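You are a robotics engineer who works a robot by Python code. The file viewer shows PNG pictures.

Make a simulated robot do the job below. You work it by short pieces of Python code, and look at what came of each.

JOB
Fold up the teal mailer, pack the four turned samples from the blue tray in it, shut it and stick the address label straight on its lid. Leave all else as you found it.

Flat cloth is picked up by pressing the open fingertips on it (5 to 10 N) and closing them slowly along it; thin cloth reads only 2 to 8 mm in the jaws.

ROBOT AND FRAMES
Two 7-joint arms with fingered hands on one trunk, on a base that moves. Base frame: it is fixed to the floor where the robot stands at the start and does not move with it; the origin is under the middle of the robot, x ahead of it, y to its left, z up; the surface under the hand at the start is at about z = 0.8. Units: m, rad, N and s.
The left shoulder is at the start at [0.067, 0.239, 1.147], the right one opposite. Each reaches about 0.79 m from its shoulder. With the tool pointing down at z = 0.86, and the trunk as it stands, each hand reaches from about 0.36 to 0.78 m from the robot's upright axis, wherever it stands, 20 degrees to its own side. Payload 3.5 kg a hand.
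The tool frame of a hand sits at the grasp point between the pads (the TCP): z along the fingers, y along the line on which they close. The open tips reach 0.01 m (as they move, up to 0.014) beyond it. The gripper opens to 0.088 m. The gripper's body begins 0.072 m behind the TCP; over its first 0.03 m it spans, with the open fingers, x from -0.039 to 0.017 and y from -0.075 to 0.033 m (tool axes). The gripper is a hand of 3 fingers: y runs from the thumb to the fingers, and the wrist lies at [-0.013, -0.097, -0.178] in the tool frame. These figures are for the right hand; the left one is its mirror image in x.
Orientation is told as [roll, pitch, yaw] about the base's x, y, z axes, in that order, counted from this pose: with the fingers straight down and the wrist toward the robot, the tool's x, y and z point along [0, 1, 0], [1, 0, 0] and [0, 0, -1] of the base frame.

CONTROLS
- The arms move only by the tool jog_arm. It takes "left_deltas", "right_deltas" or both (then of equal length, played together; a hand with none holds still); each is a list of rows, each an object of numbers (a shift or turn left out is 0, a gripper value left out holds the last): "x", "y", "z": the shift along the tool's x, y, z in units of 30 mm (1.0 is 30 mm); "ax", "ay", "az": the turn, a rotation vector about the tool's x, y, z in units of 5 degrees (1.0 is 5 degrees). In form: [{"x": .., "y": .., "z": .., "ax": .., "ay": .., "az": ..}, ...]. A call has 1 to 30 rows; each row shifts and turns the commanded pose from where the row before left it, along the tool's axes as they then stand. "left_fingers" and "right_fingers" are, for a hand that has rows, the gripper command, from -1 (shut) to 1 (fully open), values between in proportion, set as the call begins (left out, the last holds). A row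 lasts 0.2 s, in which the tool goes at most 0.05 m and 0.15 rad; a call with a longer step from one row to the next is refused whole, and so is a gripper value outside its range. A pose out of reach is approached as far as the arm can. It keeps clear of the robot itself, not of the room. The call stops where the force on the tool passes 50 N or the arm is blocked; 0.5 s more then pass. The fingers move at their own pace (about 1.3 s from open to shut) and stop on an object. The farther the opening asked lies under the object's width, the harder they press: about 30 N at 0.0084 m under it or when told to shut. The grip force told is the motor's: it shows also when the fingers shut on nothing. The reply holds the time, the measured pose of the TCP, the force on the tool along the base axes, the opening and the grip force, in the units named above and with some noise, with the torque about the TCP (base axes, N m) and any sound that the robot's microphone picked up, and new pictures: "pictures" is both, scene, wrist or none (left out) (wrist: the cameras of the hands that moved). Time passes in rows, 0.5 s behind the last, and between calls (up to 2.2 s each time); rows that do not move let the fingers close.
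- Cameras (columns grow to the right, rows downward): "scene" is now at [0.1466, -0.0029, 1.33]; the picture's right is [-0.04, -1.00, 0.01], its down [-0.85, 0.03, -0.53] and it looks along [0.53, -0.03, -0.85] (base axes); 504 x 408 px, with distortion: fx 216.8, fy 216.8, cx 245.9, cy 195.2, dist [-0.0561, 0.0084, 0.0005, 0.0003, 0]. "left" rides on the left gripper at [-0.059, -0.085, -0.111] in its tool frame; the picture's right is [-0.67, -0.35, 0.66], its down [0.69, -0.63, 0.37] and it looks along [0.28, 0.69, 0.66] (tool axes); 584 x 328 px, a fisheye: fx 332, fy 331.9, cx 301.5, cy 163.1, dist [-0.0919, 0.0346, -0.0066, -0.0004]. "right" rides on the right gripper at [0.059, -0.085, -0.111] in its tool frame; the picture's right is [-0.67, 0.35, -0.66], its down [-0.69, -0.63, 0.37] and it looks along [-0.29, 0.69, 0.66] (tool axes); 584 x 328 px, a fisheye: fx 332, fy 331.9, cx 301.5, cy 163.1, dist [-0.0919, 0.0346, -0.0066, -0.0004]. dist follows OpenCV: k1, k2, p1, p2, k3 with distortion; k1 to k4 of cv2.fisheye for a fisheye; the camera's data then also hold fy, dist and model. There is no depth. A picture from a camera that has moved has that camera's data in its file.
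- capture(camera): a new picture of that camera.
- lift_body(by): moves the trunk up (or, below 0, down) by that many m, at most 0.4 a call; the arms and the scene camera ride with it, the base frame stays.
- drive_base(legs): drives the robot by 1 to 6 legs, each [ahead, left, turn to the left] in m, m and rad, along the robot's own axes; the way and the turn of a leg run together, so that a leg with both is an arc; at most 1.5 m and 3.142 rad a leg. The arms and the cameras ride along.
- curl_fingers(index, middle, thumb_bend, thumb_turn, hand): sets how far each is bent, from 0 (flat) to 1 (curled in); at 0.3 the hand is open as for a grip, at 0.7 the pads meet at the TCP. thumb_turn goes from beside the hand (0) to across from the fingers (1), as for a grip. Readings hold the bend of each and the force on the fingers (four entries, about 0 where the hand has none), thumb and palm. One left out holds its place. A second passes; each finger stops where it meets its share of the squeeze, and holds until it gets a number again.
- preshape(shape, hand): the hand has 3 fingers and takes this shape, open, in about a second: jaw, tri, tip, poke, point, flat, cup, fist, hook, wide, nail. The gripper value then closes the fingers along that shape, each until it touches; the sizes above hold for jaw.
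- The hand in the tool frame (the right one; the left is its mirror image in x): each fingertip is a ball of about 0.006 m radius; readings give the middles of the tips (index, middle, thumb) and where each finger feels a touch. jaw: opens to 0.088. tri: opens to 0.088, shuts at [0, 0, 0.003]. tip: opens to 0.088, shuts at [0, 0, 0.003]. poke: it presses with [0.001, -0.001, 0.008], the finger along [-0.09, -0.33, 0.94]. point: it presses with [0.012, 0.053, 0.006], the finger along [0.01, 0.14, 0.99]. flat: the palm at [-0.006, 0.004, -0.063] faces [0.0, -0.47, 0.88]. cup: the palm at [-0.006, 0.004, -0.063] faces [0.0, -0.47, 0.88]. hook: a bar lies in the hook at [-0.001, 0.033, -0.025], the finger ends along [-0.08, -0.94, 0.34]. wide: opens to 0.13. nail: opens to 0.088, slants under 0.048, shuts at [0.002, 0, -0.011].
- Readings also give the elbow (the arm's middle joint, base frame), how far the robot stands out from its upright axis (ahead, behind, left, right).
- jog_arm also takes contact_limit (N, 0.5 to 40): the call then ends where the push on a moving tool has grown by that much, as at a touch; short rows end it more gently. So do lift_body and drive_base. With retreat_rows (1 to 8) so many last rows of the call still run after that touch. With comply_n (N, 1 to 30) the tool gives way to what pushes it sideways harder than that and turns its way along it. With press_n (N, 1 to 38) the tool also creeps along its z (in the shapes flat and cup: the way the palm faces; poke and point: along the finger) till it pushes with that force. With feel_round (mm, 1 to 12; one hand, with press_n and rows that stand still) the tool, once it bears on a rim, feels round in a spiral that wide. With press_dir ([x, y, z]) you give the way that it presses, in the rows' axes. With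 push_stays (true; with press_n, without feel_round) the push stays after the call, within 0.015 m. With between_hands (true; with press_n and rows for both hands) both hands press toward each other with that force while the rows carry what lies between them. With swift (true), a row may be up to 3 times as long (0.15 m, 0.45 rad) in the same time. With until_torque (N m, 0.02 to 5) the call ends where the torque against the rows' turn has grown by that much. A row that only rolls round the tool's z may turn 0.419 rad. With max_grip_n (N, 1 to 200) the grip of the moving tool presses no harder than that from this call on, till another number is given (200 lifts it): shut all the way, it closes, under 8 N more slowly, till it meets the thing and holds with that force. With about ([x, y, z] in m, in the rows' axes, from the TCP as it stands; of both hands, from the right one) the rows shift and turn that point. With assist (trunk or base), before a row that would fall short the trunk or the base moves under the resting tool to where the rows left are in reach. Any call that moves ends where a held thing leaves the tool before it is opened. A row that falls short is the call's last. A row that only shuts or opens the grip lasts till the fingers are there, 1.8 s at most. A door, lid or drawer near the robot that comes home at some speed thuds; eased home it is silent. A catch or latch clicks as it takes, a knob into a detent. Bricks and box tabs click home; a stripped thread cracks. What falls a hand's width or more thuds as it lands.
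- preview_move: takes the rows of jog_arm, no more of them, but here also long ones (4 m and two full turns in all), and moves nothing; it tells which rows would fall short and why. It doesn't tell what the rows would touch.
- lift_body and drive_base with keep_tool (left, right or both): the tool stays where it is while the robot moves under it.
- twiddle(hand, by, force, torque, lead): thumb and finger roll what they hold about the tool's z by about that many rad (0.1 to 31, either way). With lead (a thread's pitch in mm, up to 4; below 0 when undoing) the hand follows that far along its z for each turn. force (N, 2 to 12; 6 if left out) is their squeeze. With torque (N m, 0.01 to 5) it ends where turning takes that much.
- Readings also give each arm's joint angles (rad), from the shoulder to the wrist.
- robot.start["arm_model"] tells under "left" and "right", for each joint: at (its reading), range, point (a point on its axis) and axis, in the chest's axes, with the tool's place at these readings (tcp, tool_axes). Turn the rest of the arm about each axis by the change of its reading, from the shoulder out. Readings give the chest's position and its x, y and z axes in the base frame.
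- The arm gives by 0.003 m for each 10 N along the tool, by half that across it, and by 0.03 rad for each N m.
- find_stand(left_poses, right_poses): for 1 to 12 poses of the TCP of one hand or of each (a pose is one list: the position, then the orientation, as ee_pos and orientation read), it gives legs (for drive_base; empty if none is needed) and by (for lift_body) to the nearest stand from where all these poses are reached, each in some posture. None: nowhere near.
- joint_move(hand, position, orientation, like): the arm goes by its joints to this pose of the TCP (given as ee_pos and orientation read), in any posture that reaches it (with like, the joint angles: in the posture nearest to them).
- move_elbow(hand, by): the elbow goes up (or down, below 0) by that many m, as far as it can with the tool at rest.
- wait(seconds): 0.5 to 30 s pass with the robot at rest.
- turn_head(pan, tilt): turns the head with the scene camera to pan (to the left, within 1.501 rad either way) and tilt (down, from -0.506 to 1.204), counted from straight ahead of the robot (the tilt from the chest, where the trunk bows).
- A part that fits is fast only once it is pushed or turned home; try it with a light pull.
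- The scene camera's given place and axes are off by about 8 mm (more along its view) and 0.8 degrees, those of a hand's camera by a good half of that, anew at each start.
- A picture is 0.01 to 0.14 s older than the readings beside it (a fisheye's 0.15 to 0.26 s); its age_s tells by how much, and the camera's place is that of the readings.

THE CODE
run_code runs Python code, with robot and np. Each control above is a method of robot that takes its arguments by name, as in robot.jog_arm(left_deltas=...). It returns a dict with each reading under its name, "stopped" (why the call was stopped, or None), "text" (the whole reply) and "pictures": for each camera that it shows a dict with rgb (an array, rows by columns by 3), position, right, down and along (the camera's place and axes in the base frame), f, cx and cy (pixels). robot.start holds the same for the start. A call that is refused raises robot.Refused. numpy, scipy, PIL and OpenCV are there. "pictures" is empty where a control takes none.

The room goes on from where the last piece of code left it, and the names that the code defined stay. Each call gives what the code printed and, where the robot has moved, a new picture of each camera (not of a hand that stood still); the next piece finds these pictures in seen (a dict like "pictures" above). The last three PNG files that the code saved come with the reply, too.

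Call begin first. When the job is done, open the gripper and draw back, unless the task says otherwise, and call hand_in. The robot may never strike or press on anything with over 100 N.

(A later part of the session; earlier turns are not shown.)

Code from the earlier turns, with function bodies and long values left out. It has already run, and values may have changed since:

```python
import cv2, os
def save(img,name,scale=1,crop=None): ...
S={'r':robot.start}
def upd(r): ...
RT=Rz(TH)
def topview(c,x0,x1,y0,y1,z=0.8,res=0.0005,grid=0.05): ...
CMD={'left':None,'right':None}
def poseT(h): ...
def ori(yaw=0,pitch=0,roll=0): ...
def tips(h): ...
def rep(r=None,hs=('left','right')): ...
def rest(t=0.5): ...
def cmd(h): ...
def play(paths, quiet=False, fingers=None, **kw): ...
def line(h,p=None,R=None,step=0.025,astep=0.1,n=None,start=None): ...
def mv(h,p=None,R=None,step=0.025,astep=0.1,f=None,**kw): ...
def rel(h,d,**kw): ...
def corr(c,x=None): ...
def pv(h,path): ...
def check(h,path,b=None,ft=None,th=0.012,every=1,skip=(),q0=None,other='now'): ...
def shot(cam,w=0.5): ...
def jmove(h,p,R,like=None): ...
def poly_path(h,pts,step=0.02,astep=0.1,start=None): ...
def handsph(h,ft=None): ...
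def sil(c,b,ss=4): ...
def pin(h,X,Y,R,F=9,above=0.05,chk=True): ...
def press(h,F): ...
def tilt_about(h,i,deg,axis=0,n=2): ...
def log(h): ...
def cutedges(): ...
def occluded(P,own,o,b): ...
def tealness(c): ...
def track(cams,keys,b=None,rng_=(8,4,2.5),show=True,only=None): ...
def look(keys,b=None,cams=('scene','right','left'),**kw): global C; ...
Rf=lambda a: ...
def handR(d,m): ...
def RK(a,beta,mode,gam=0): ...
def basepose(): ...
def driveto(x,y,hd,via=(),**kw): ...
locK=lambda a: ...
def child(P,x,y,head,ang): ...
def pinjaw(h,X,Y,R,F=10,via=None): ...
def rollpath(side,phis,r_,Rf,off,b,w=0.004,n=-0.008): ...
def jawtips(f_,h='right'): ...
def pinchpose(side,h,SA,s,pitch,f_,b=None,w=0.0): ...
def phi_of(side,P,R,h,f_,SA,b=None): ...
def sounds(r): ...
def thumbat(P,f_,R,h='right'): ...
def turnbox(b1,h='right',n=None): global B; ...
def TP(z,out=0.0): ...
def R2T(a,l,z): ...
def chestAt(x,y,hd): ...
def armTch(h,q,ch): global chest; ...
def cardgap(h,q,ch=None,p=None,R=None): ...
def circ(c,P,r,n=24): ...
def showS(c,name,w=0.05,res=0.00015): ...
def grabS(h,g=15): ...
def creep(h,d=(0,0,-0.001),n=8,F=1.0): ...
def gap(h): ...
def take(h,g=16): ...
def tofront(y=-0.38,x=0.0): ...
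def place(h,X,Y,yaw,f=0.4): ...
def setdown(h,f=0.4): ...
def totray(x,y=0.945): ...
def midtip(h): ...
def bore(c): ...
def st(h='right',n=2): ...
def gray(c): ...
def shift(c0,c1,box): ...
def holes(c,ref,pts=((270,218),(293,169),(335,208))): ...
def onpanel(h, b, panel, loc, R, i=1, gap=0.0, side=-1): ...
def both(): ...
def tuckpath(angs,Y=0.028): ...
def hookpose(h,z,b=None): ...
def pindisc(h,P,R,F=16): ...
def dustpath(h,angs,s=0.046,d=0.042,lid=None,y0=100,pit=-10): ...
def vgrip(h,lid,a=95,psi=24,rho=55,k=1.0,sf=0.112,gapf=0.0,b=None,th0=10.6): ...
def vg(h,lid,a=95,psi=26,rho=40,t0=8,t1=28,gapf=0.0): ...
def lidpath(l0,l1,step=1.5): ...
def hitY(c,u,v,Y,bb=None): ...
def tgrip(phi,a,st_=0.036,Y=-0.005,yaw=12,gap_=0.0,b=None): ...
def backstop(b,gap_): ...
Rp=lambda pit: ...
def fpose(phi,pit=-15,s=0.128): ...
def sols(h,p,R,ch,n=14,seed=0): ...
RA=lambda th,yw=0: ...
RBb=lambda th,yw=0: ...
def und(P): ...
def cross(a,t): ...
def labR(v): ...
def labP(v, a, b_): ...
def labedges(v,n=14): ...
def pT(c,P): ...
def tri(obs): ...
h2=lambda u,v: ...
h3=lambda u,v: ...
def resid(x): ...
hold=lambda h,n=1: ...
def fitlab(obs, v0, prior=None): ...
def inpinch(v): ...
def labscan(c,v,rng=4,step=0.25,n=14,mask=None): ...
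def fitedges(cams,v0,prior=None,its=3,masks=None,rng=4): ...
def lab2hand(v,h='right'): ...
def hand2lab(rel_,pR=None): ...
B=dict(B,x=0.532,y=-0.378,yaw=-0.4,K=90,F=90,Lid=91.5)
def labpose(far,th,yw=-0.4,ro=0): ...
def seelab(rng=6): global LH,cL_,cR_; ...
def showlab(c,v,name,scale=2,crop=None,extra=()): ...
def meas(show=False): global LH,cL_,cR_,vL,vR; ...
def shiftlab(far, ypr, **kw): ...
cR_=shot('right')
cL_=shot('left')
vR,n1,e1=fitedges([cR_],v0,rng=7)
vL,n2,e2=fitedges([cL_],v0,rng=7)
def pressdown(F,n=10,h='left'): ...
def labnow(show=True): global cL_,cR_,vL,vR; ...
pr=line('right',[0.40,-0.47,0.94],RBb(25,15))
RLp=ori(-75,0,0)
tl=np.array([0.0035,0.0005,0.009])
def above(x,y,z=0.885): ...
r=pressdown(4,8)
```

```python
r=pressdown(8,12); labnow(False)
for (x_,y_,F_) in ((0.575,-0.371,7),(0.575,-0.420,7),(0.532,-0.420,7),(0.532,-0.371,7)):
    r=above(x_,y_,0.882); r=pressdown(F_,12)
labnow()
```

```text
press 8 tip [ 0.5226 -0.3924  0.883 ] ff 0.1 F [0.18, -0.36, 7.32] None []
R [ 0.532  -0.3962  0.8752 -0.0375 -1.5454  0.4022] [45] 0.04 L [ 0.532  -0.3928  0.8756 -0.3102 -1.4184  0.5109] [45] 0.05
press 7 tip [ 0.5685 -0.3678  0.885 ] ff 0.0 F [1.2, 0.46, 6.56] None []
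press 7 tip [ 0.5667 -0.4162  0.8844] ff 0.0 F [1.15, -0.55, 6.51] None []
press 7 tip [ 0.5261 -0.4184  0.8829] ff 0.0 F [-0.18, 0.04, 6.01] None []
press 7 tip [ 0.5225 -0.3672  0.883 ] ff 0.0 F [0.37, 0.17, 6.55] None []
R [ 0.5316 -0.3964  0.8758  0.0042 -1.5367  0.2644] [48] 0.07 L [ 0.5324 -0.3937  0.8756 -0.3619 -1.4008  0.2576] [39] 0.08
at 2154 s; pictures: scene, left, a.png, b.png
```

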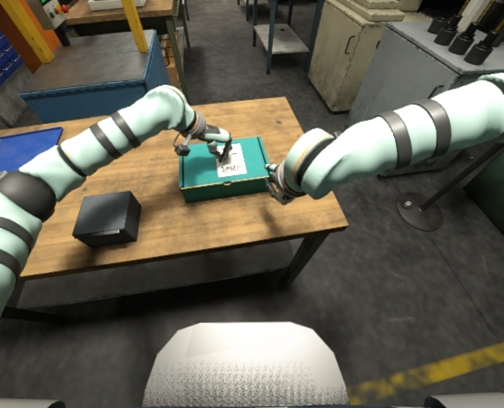

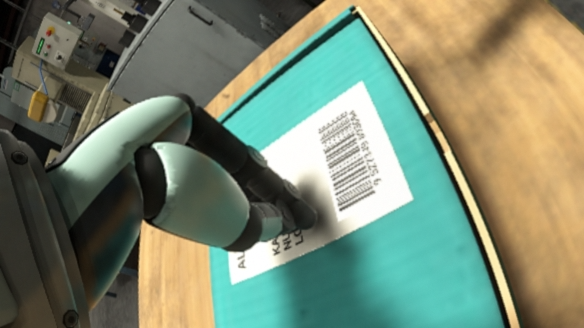

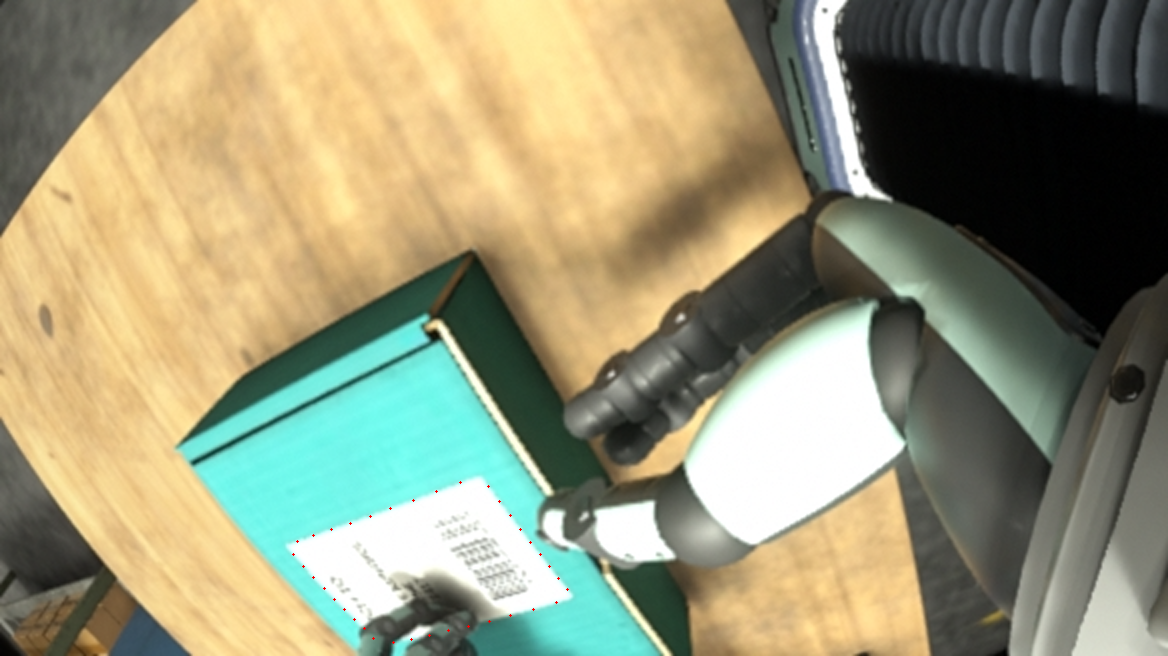

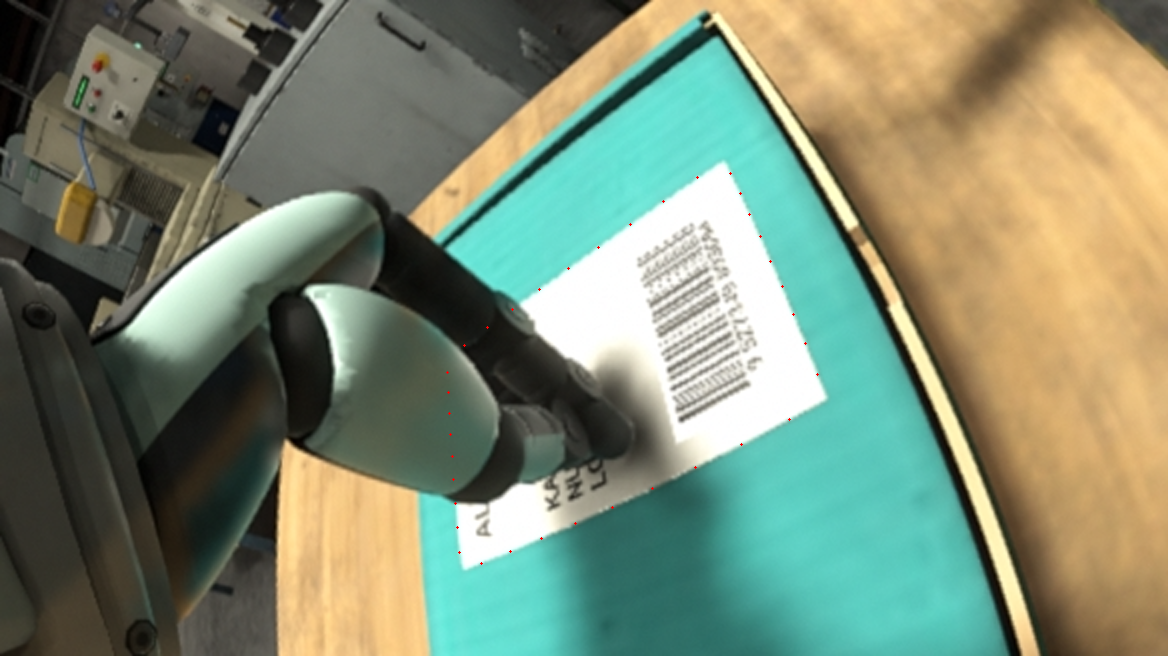

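```python
tgt_=np.array([0.492,-0.42,0.88])-RLp@tl
check('left',[(tgt_,RLp)],B,th=0.03); print(pv('left',line('left',tgt_+[0,0,0.01],RLp)))
for (x_,y_,F_) in ((0.493,-0.371,7),(0.493,-0.395,7),(0.493,-0.420,7),(0.535,-0.395,12)):
    r=above(x_,y_,0.882); r=pressdown(F_,14)
labnow(False)
r=rel('left',[0,0,0.04],step=0.01,quiet=True)
labnow()
```

```text
left ikerr 0.0 q [ 1.26  0.64 -0.96  1.54  1.64 -1.24  0.24] {'F': (27, 'index2', 0), 'Lid': (4, 'middle2', 0), 'Tuck': (26, 'index2', 0)}
every row is in reach
press 7 tip [ 0.4874 -0.3679  0.8816] ff 0.1 F [0.1, 0.49, 6.32] None []
press 7 tip [ 0.4845 -0.3919  0.8829] ff 0.0 F [0.77, -0.32, 6.36] None []
press 7 tip [ 0.4854 -0.4177  0.8829] ff 0.0 F [0.2, 0.14, 6.27] None []
press 12 tip [ 0.5255 -0.3944  0.8826] ff 0.1 F [0.23, -1.93, 10.66] None []
R [ 0.5332 -0.3948  0.8768  0.0941 -1.4407  0.4783] [46] 0.06 L [ 0.5309 -0.3954  0.8762 -0.3949 -1.3704  0.4521] [45] 0.12
R [ 0.5327 -0.3971  0.8767 -0.2821 -1.4437  0.0115] [54] 0.08 L [ 0.533  -0.3938  0.8755 -0.4644 -1.4486  0.3396] [50] 0.08
at 2177 s; pictures: scene, left, a.png, b.png
```

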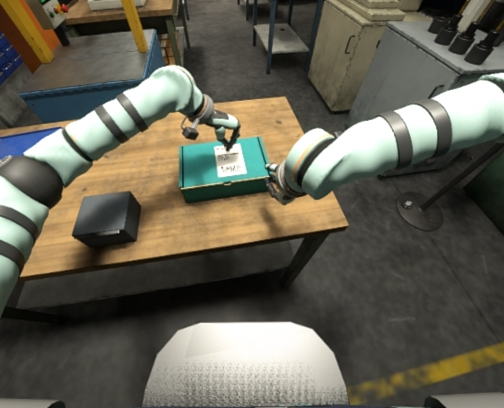

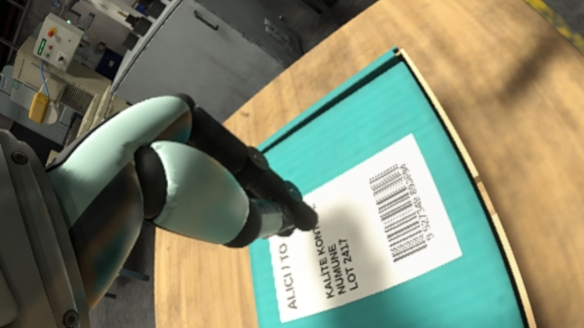

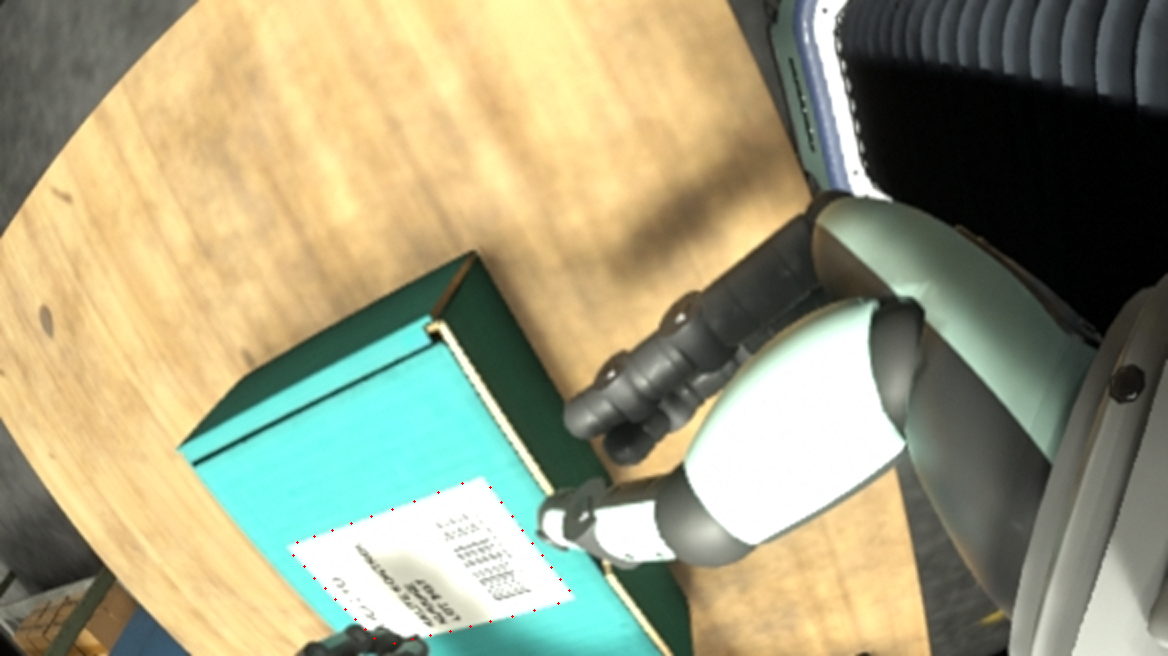

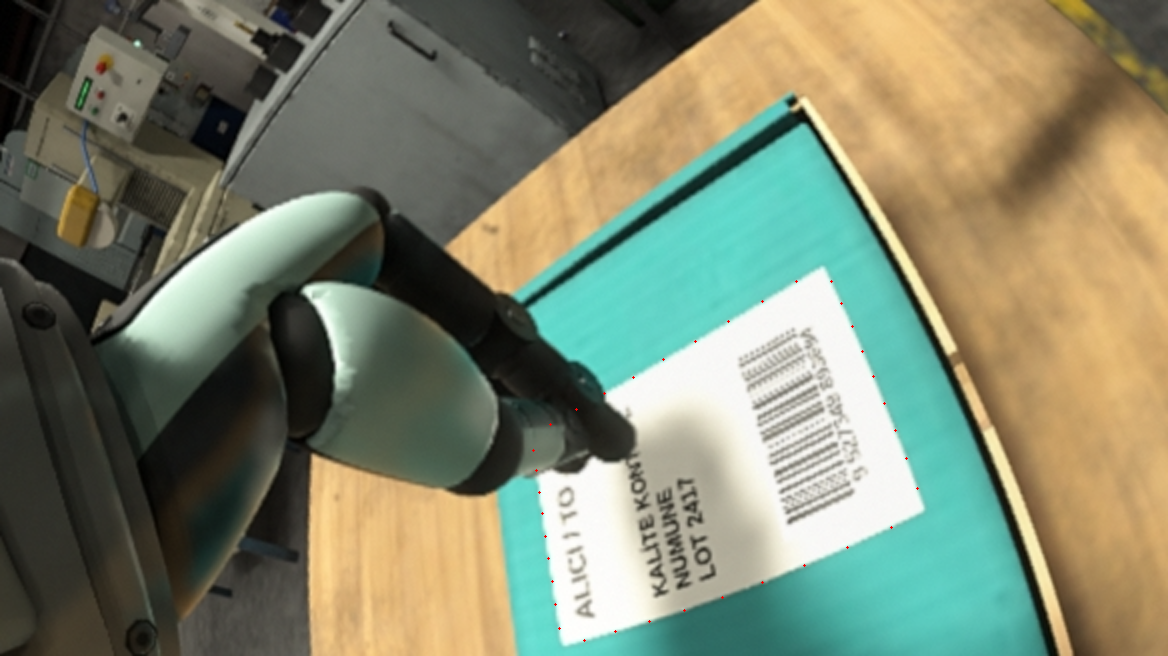

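```python
r=rel('left',[0,0,0.02],quiet=True)
r=upd(robot.preshape(shape='flat',hand='left')); rest(1.0); CMD['left']=None
to=np.array(S['r']['left_fingertips']); print(np.round(to,4))
Rf2=ori(-75,0,0)
P_=np.array([0.535,-0.405,0.876+0.006])
pl=poly_path('left',[(P_+[0,0,0.04]-Rf2@to[1],Rf2),(P_+[0,0,0.005]-Rf2@to[1],Rf2)],step=0.012)
print(pv('left',pl)); check('left',pl,B,th=0.03)
```

```text
[[-0.0095  0.0798 -0.019 ]
 [ 0.0092  0.0894 -0.0166]
 [-0.0347  0.0469 -0.0407]]
every row is in reach
left ikerr 0.0 q [ 1.1   0.86 -0.87  1.63  1.75 -1.22  0.04] {'Lid': (5, 'middle2', 10)}
at 2180 s; pictures: scene, left
```

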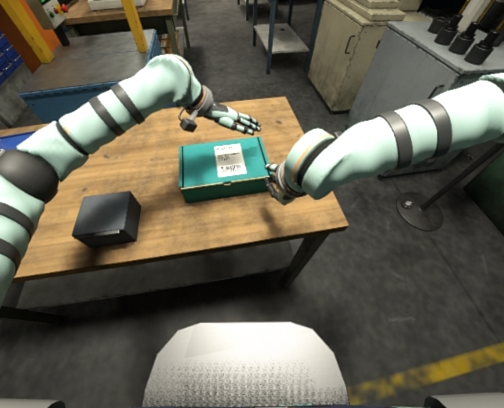

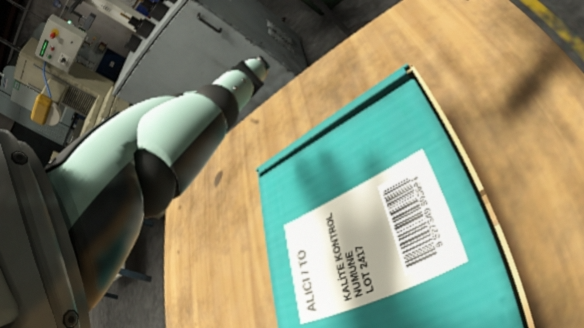

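```python
r=play({'left':pl},quiet=True)
r=pressdown(2,12); print(r['left_finger forces'], r.get('left_touch'))
def snap():
    c=shot('right',0.5); return c
def shiftpx(a,b_,box):
    x0,y0,x1,y1=box; A=cv2.cvtColor(a['rgb'],cv2.COLOR_RGB2GRAY).astype(np.float32); B_=cv2.cvtColor(b_['rgb'],cv2.COLOR_RGB2GRAY).astype(np.float32)
    t=A[y0:y1,x0:x1]; w=np.float32([[1,0,x0],[0,1,y0]])
    _,w=cv2.findTransformECC(t,B_,w,cv2.MOTION_TRANSLATION,(3,100,1e-5),None,3); return np.round([w[0,2]-x0,w[1,2]-y0],2)
BOXp=(200,145,235,185); LABp=(225,232,255,258)
a0=snap()
for i in range(4):
    p,R=cmd('left')
    r=mv('left',p+np.array([0,0.002,0]),R,quiet=True); r=rest(0.6) or S['r']
    a1=snap(); print(np.round(tips('left')[1],4),S['r']['left_finger forces'][:2],np.round(RT.T@np.array(S['r'].get('left_mean force',S['r']['left_contact_force'])),2),'box',shiftpx(a0,a1,BOXp),'label',shiftpx(a0,a1,LABp))
save(a1['rgb'],'a.png',2)
```

```text
press 2 tip [ 0.5149 -0.4012  0.8837] ff 0.0 F [0.15, -0.07, -0.22] None []
[0.0, 0.4, 0.0, 0.1, 0.0, 0.1] [None, [0.0091, 0.0892, -0.0112], None]
[ 0.5363 -0.4031  0.8795] [0.0, 1.0] [-0.46  0.05  0.49] box [0.03 0.05] label [0.06 0.07]
[ 0.5349 -0.4012  0.88  ] [0.1, 0.3] [-0.    0.25  0.23] box [-0.05 -0.05] label [-0.11 -0.01]
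[ 0.5364 -0.4007  0.8792] [0.1, 0.2] [ 0.12 -0.06  0.2 ] box [-0.01 -0.  ] label [-0.04  0.13]
[ 0.5349 -0.3968  0.8799] [0.1, 0.2] [ 0.09  0.24 -0.05] box [-0.04 -0.03] label [-0.11  0.14]
at 2193 s; pictures: scene, left, a.png
```

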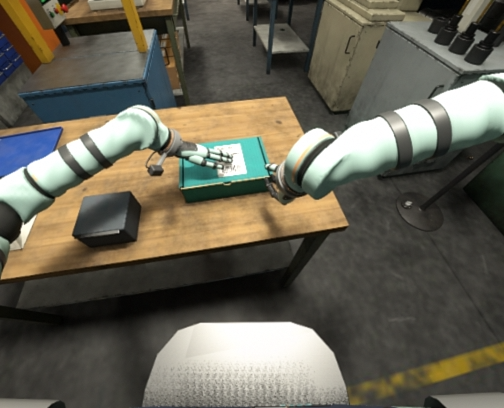

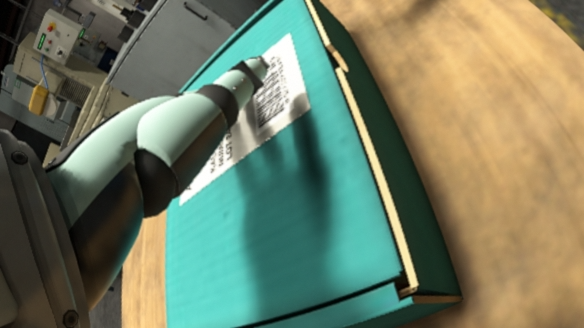

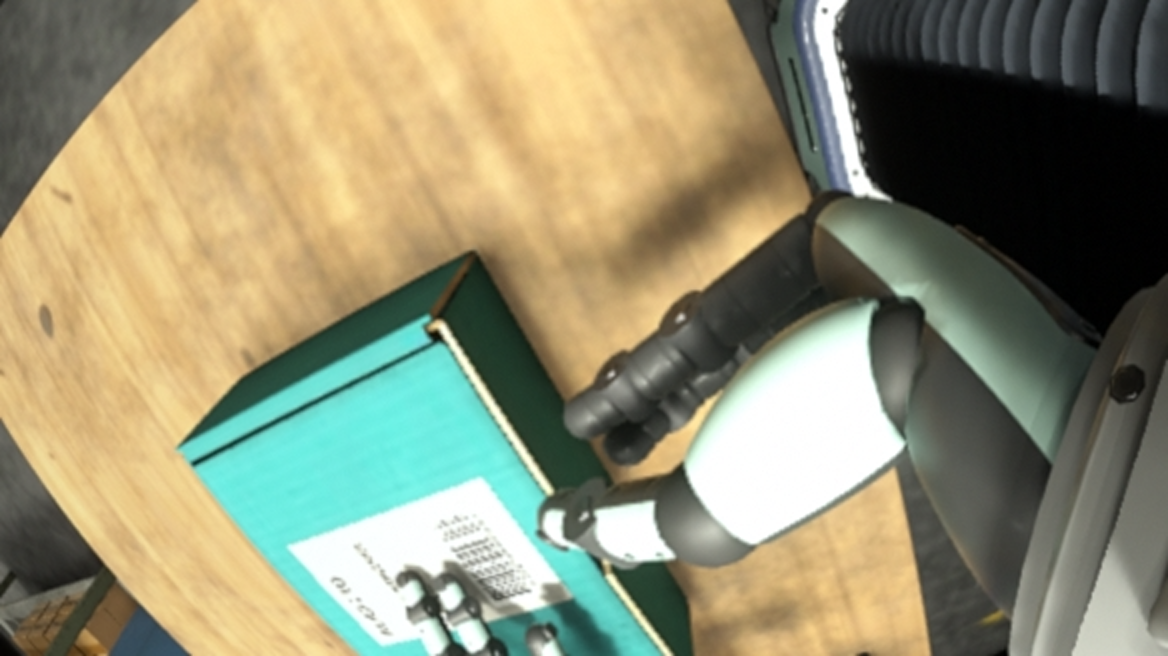

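```python
r=pressdown(3.5,12); print(r['left_finger forces'])
a0=snap(); t0_=tips('left')[1]
for i in range(4):
    p,R=cmd('left'); d=R.T@np.array([0,0.001,0])/0.03; pd=(R.T@np.array([0,0,-1.0])).round(4).tolist()
    r=robot.jog_arm(left_deltas=[dict(x=float(d[0]),y=float(d[1]),z=float(d[2]))]*3,press_n=3.5,press_dir=pd); upd(r); CMD['left']=None
    F_=RT.T@np.array(r['left_contact_force']); ff_=r['left_finger forces'][:2]
    a1=snap(); print(np.round((tips('left')[1]-t0_)*1000,1),ff_,np.round(F_,1),'box',shiftpx(a0,a1,BOXp),'label',shiftpx(a0,a1,LABp))
save(a1['rgb'],'a.png',2)
```

```text
press 3.5 tip [ 0.5153 -0.3938  0.8828] ff 0.1 F [-0.24, 0.23, 2.79] None []
[0.1, 4.0, 0.0, 0.0, 0.0, 0.0]
[-1.   2.8 -0.1] [0.1, 3.7] [-0.3 -2.1  4.2] box [0.35 0.47] label [0.41 0.35]
[-1.2  5.8 -1. ] [0.0, 3.7] [-0.9 -2.   3.4] box [0.22 0.35] label [0.15 0.39]
[-0.2  9.1 -0.1] [0.0, 3.5] [ 0.2 -0.8  3.9] box [0.25 0.27] label [0.21 0.26]
[-0.4 11.6 -0.5] [0.1, 4.6] [-0.2 -0.9  4.8] box [0.28 0.45] label [0.33 0.39]
at 2202 s; pictures: scene, left, a.png
```

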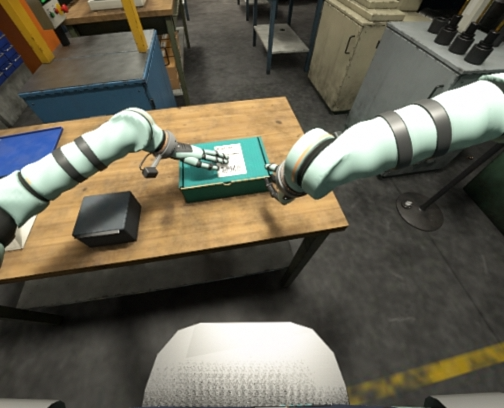

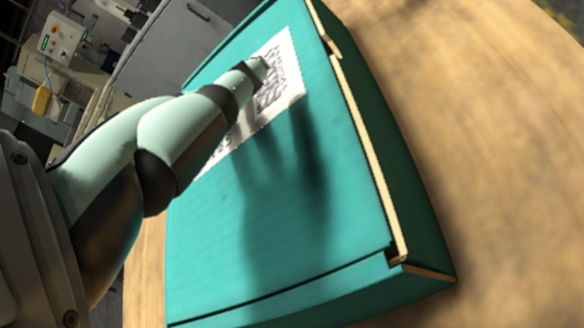

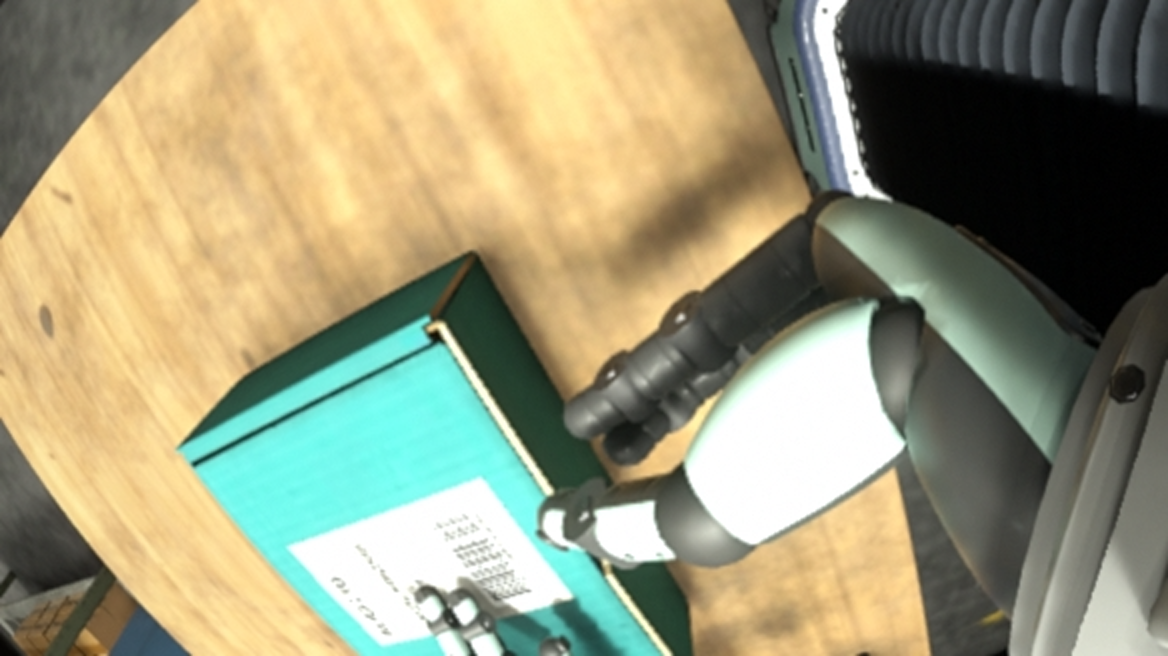

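```python
r=rel('left',[0,0,0.06],step=0.012,quiet=True)
r=upd(robot.preshape(shape='poke',hand='left')); rest(1.0); CMD['left']=None
to=np.array(S['r']['left_fingertips'][0]); RLq=ori(-85,0,0)
P_=np.array([0.534,-0.4365,0.876+0.0065])
pl=poly_path('left',[(P_+[0,0,0.04]-RLq@to,RLq),(P_+[0,0,0.003]-RLq@to,RLq)],step=0.012)
print(pv('left',pl)); check('left',pl,B,th=0.03)
r=play({'left':pl},quiet=True)
r=pressdown(1.5,14); print(r.get('left_touch'))
p,R=poseT('left'); print('contact',p+R@np.array([-0.0033,0.0038,0.009]))
labnow()
```

```text
every row is in reach
left ikerr 0.0 q [ 1.35  0.49 -0.91  1.13  1.86 -1.32 -0.2 ] {'Lid': (3, 'index2', 15)}
press 1.5 tip [ 0.5347 -0.4386  0.8803] ff 1.3 F [-0.07, 0.03, 0.34] None []
[[-0.0044, 0.003, 0.0096], None, None]
contact [ 0.534  -0.4417  0.8742]
R [ 0.5328 -0.3971  0.877  -0.374  -1.6695 -0.1305] [35] 0.04 L [ 0.5318 -0.3938  0.8773 -0.2685 -1.0019  2.64  ] [26] 0.06
at 2213 s; pictures: scene, left, a.png, b.png
```

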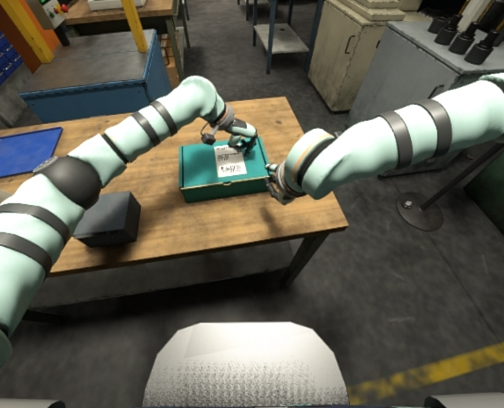

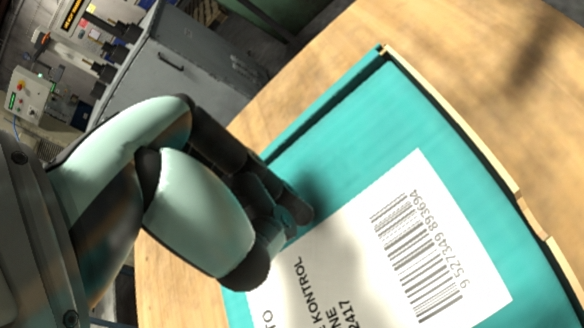

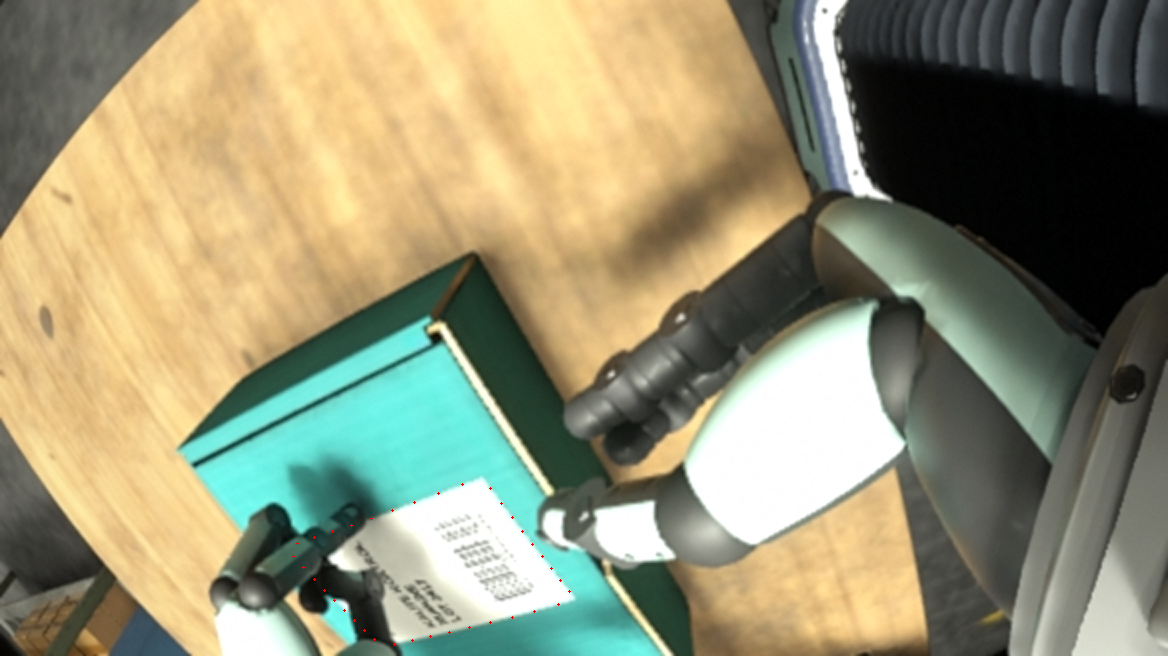

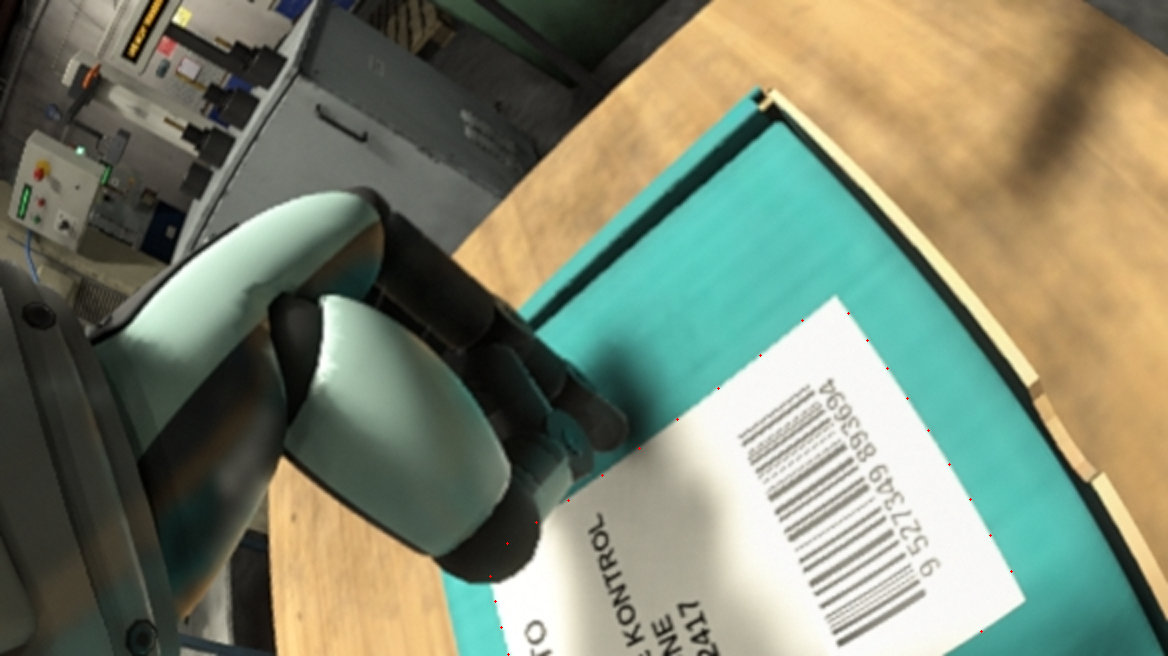

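```python
a0=snap(); t0_=tips('left')[0]
for i in range(9):
    r=rel('left',[0,0.0015,0],quiet=True)
    a1=snap(); sb=shiftpx(a0,a1,BOXp); sl=shiftpx(a0,a1,LABp); r=S['r']
    print(np.round((tips('left')[0]-t0_)*1000,1),r['left_finger forces'][0],np.round(RT.T@np.array(r.get('left_mean force',r['left_contact_force'])),1),'box',sb,'label-box',np.round(sl-sb,2), r.get('left_touch',[None])[0])
    if np.linalg.norm(sl-sb)>0.9 or np.linalg.norm(sb)>2 or r['left_finger forces'][0]>4: break
save(a1['rgb'],'a.png',2)
```

```text
[ 0.6  2.1 -0.9] 2.8 [-0.3 -0.6  1.6] box [0.02 0.27] label-box [ 0.19 -0.13] [-0.0038, 0.0013, 0.0081]
[-1.2  1.6 -0.7] 3.1 [-1.6 -0.1  3.3] box [-0.2  0.1] label-box [ 0.17 -0.27] [-0.0043, 0.0034, 0.0094]
[-0.8  2.6 -1.6] 3.4 [ 0.  -1.8  4.1] box [0.04 0.46] label-box [ 0.34 -0.21] [-0.0035, 0.0038, 0.0094]
[-1.3  9.6 -1.3] 2.6 [ 0.1 -0.8  2.5] box [0.04 0.15] label-box [ 0.21 -0.11] [-0.0026, 0.0005, 0.0077]
[ 0.2  7.3 -1.2] 1.7 [-0.5  0.2  1.2] box [ 0.06 -0.16] label-box [ 0.11 -0.21] [-0.0042, 0.003, 0.0095]
[ 0.2  6.8 -0.6] 4.4 [-0.3 -0.3  3.6] box [-0.13  0.03] label-box [ 0.   -0.11] [-0.0039, 0.0057, 0.0095]
at 2220 s; pictures: scene, left, a.png
```

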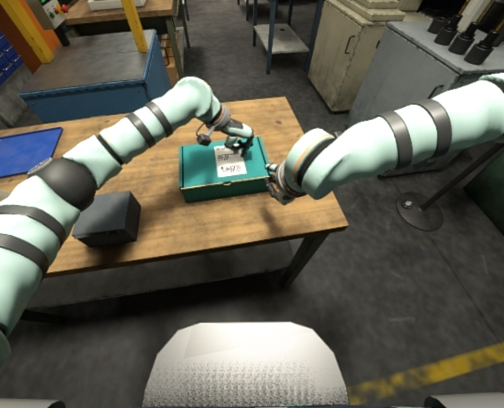

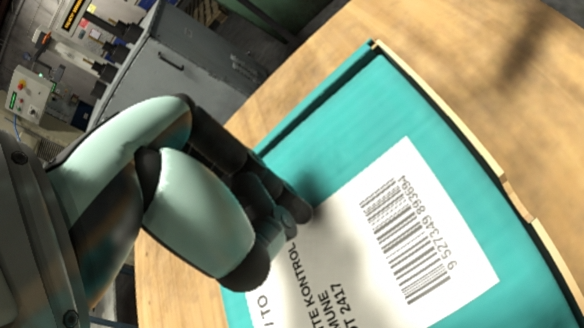

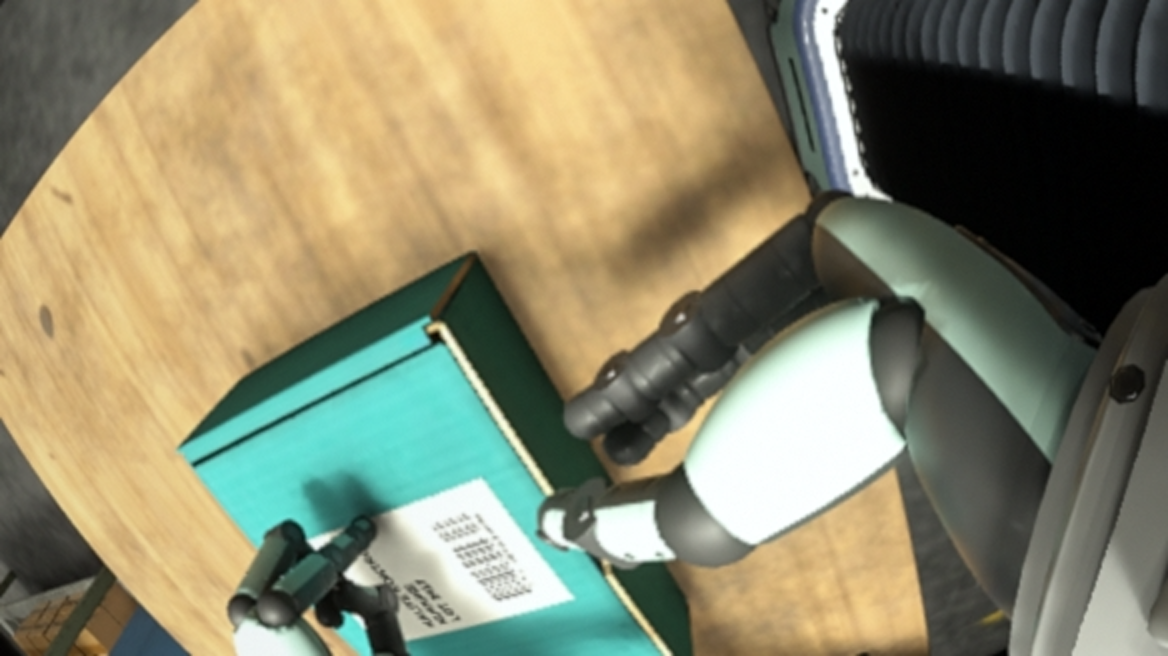

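```python
for i in range(3):
    r=rel('left',[0,0.0015,0.0002],quiet=True)
    a1=snap(); sb=shiftpx(a0,a1,BOXp); sl=shiftpx(a0,a1,LABp); r=S['r']
    print(np.round((tips('left')[0]-t0_)*1000,1),r['left_finger forces'][0],np.round(RT.T@np.array(r.get('left_mean force',r['left_contact_force'])),1),'box',sb,'label-box',np.round(sl-sb,2), r.get('left_touch',[None])[0])
    if np.linalg.norm(sl-sb)>0.9 or np.linalg.norm(sb)>2 or r['left_finger forces'][0]>5.5: break
r=rel('left',[0,-0.001,0.004],quiet=True)
r=rel('left',[0,0,0.05],step=0.012,quiet=True)
r=mv('left',[0.60,-0.30,0.965],ori(-75,-5,0))
vL=vR.copy(); labnow()
save(topview(corr(cL_),0.43,0.63,-0.52,-0.24,z=0.876,res=0.00025,grid=0.02),'c.png')
```

```text
[-0.5  7.7 -0.5] 2.8 [ 0.1 -1.5  2.2] box [0.2  0.28] label-box [ 0.13 -0.14] [-0.0012, 0.0042, 0.0089]
[-0.5 12.6  0.3] 1.7 [-0.3  0.3  0.7] box [ 0.18 -0.  ] label-box [ 0.16 -0.05] [-0.0036, 0.0025, 0.0092]
[-1.1 15.9  0.2] 0.0 [-0.1  0.3 -0.3] box [0.22 0.01] label-box [0.17 0.04] None
t=2227.7 stop=None
 left: p=[ 0.601  -0.2985  0.964 ] ypr=[-75.   -4.9   0.2] F=[-0.3 -0.   0. ] ff=[0.0, 0.0, 0.0, 0.1, 0.1, 0.0] open=0.0 g=0.1
R [ 0.5321 -0.3959  0.876  -0.2304 -1.8005  0.476 ] [56] 0.07 L [ 0.5317 -0.3923  0.8752 -0.3382 -1.6479  0.1396] [56] 0.04
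at 2229 s; pictures: scene, left, a.png, b.png, c.png
```

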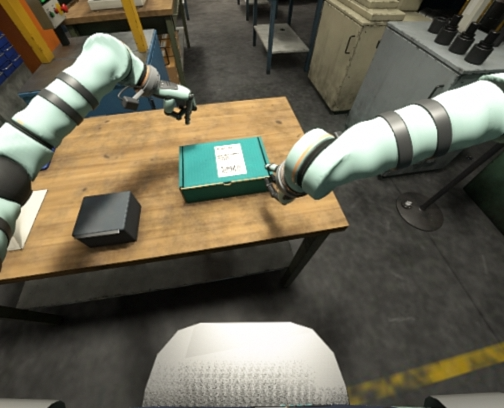

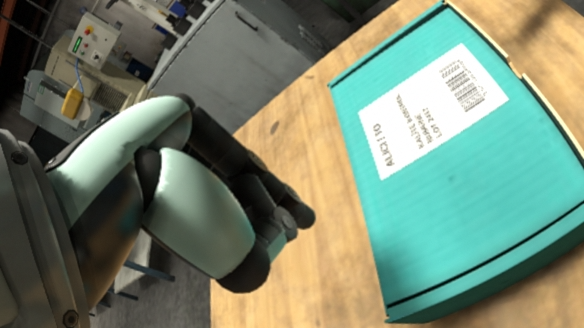

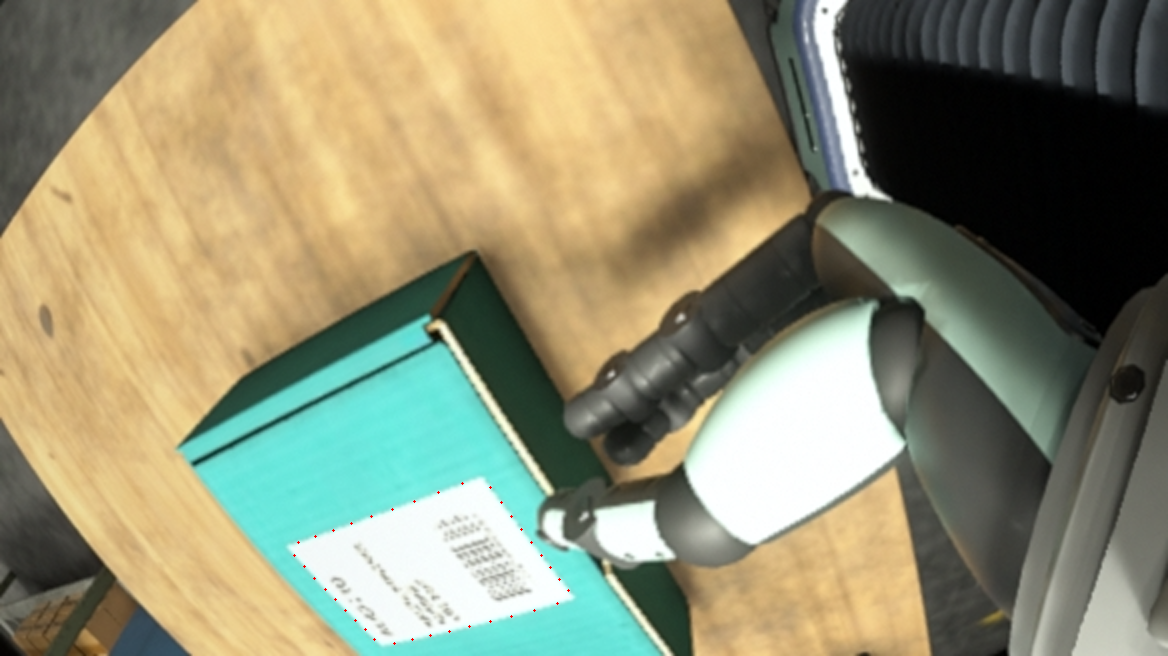

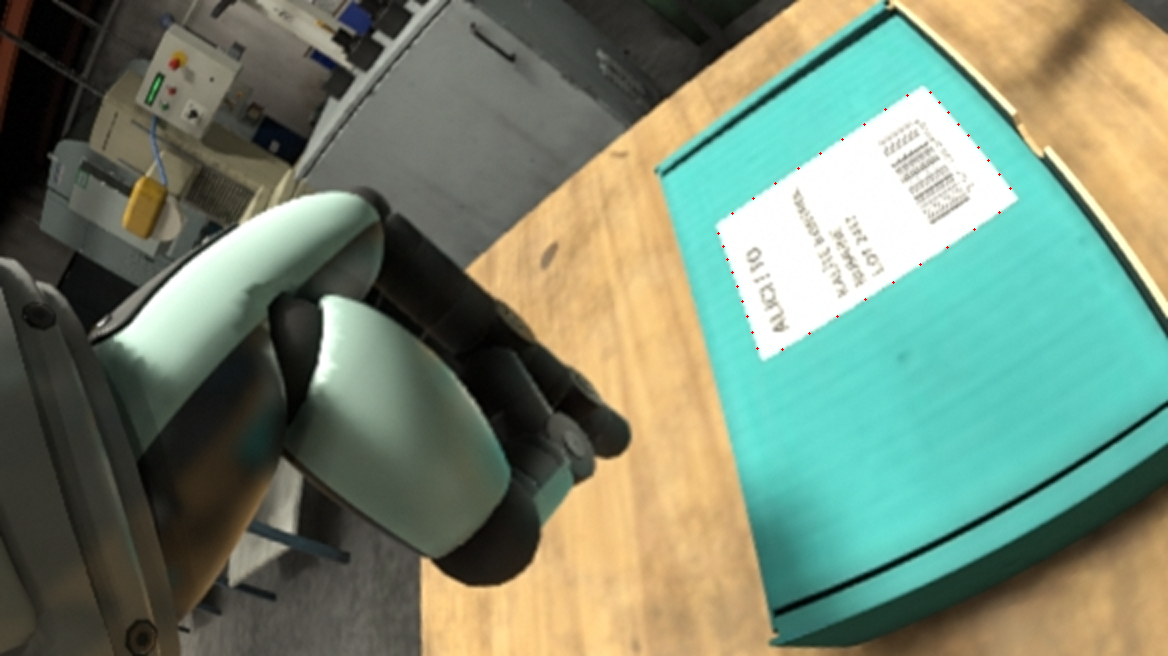

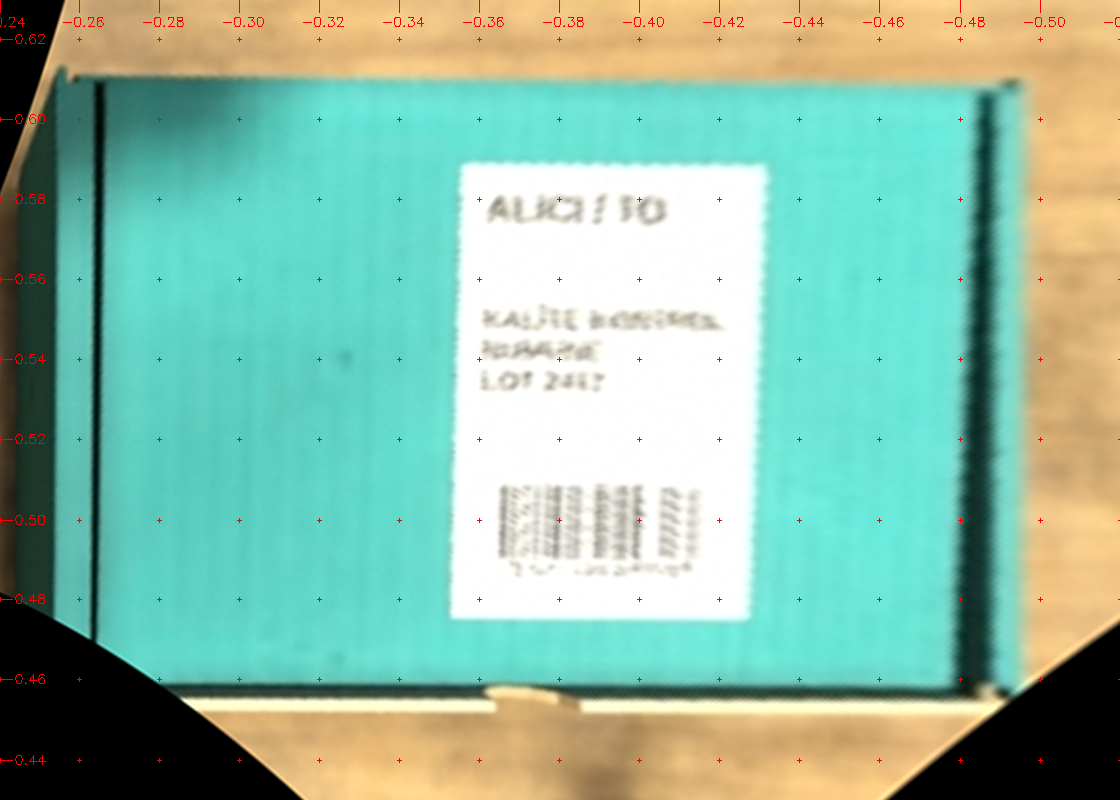

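```python
pr=line('right',[0.39,-0.52,1.02],RBb(25,15)); pl=line('left',[0.52,-0.12,1.03],ori(-75,-5,0))
print(pv('right',pr),pv('left',pl)); check('right',pr,B,th=0.04); check('left',pl,B,th=0.06)
r=play({'right':pr},quiet=True); r=play({'left':pl},quiet=True)
for h in ('left','right'):
    upd(robot.preshape(shape='jaw',hand=h))
rest(1.0); CMD['left']=None; CMD['right']=None
r=play({'left':hold('left',4),'right':hold('right',4)},fingers={'left':1,'right':1})
r=driveto(-0.2,-0.30,-10); print(r['stopped'])
r=upd(robot.wait(seconds=15)); print(sounds(r)); rep()
cs=shot('scene'); save(cs['rgb'],'a.png',2)
```

```text
every row is in reach every row is in reach
right ikerr 0.0 q [ 2.    1.22 -1.63  2.33  1.71 -1.25 -1.59] {}
left ikerr 0.0 q [ 1.02  1.35 -0.51  1.57  2.44 -1.55 -0.26] {}
t=2236.3 stop=None
 left: p=[ 0.5203 -0.12    1.0275] ypr=[-75.   -4.9   0.2] F=[0.9 0.1 0.1] ff=[0.1, 0.0, 0.0, 0.1, 0.0, 0.1] open=0.0853 g=0.2
 right: p=[ 0.3911 -0.519   1.0188] ypr=[-164.6   65.     0.1] F=[-0.3 -0.3 -0.7] ff=[0.1, 0.0, 0.0, 0.0, 0.1, 0.1] open=0.087 g=0.0
base [-0.2002 -0.2999] -9.9 None
None
[]
t=2253.6 stop=None
 left: p=[ 0.373 -0.084  1.029] ypr=[-74.9  -4.9   0.1] F=[-1.1 -0.3  0.2] ff=[0.0, 0.0, 0.0, 0.0, 0.0, 0.0] open=0.0853 g=0.1
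 right: p=[ 0.2441 -0.4853  1.0203] ypr=[-164.4   65.1    0. ] F=[0.2 0.5 0.6] ff=[0.0, 0.0, 0.0, 0.0, 0.0, 0.1] open=0.087 g=0.1
at 2254 s; pictures: scene, right, left, a.png
```

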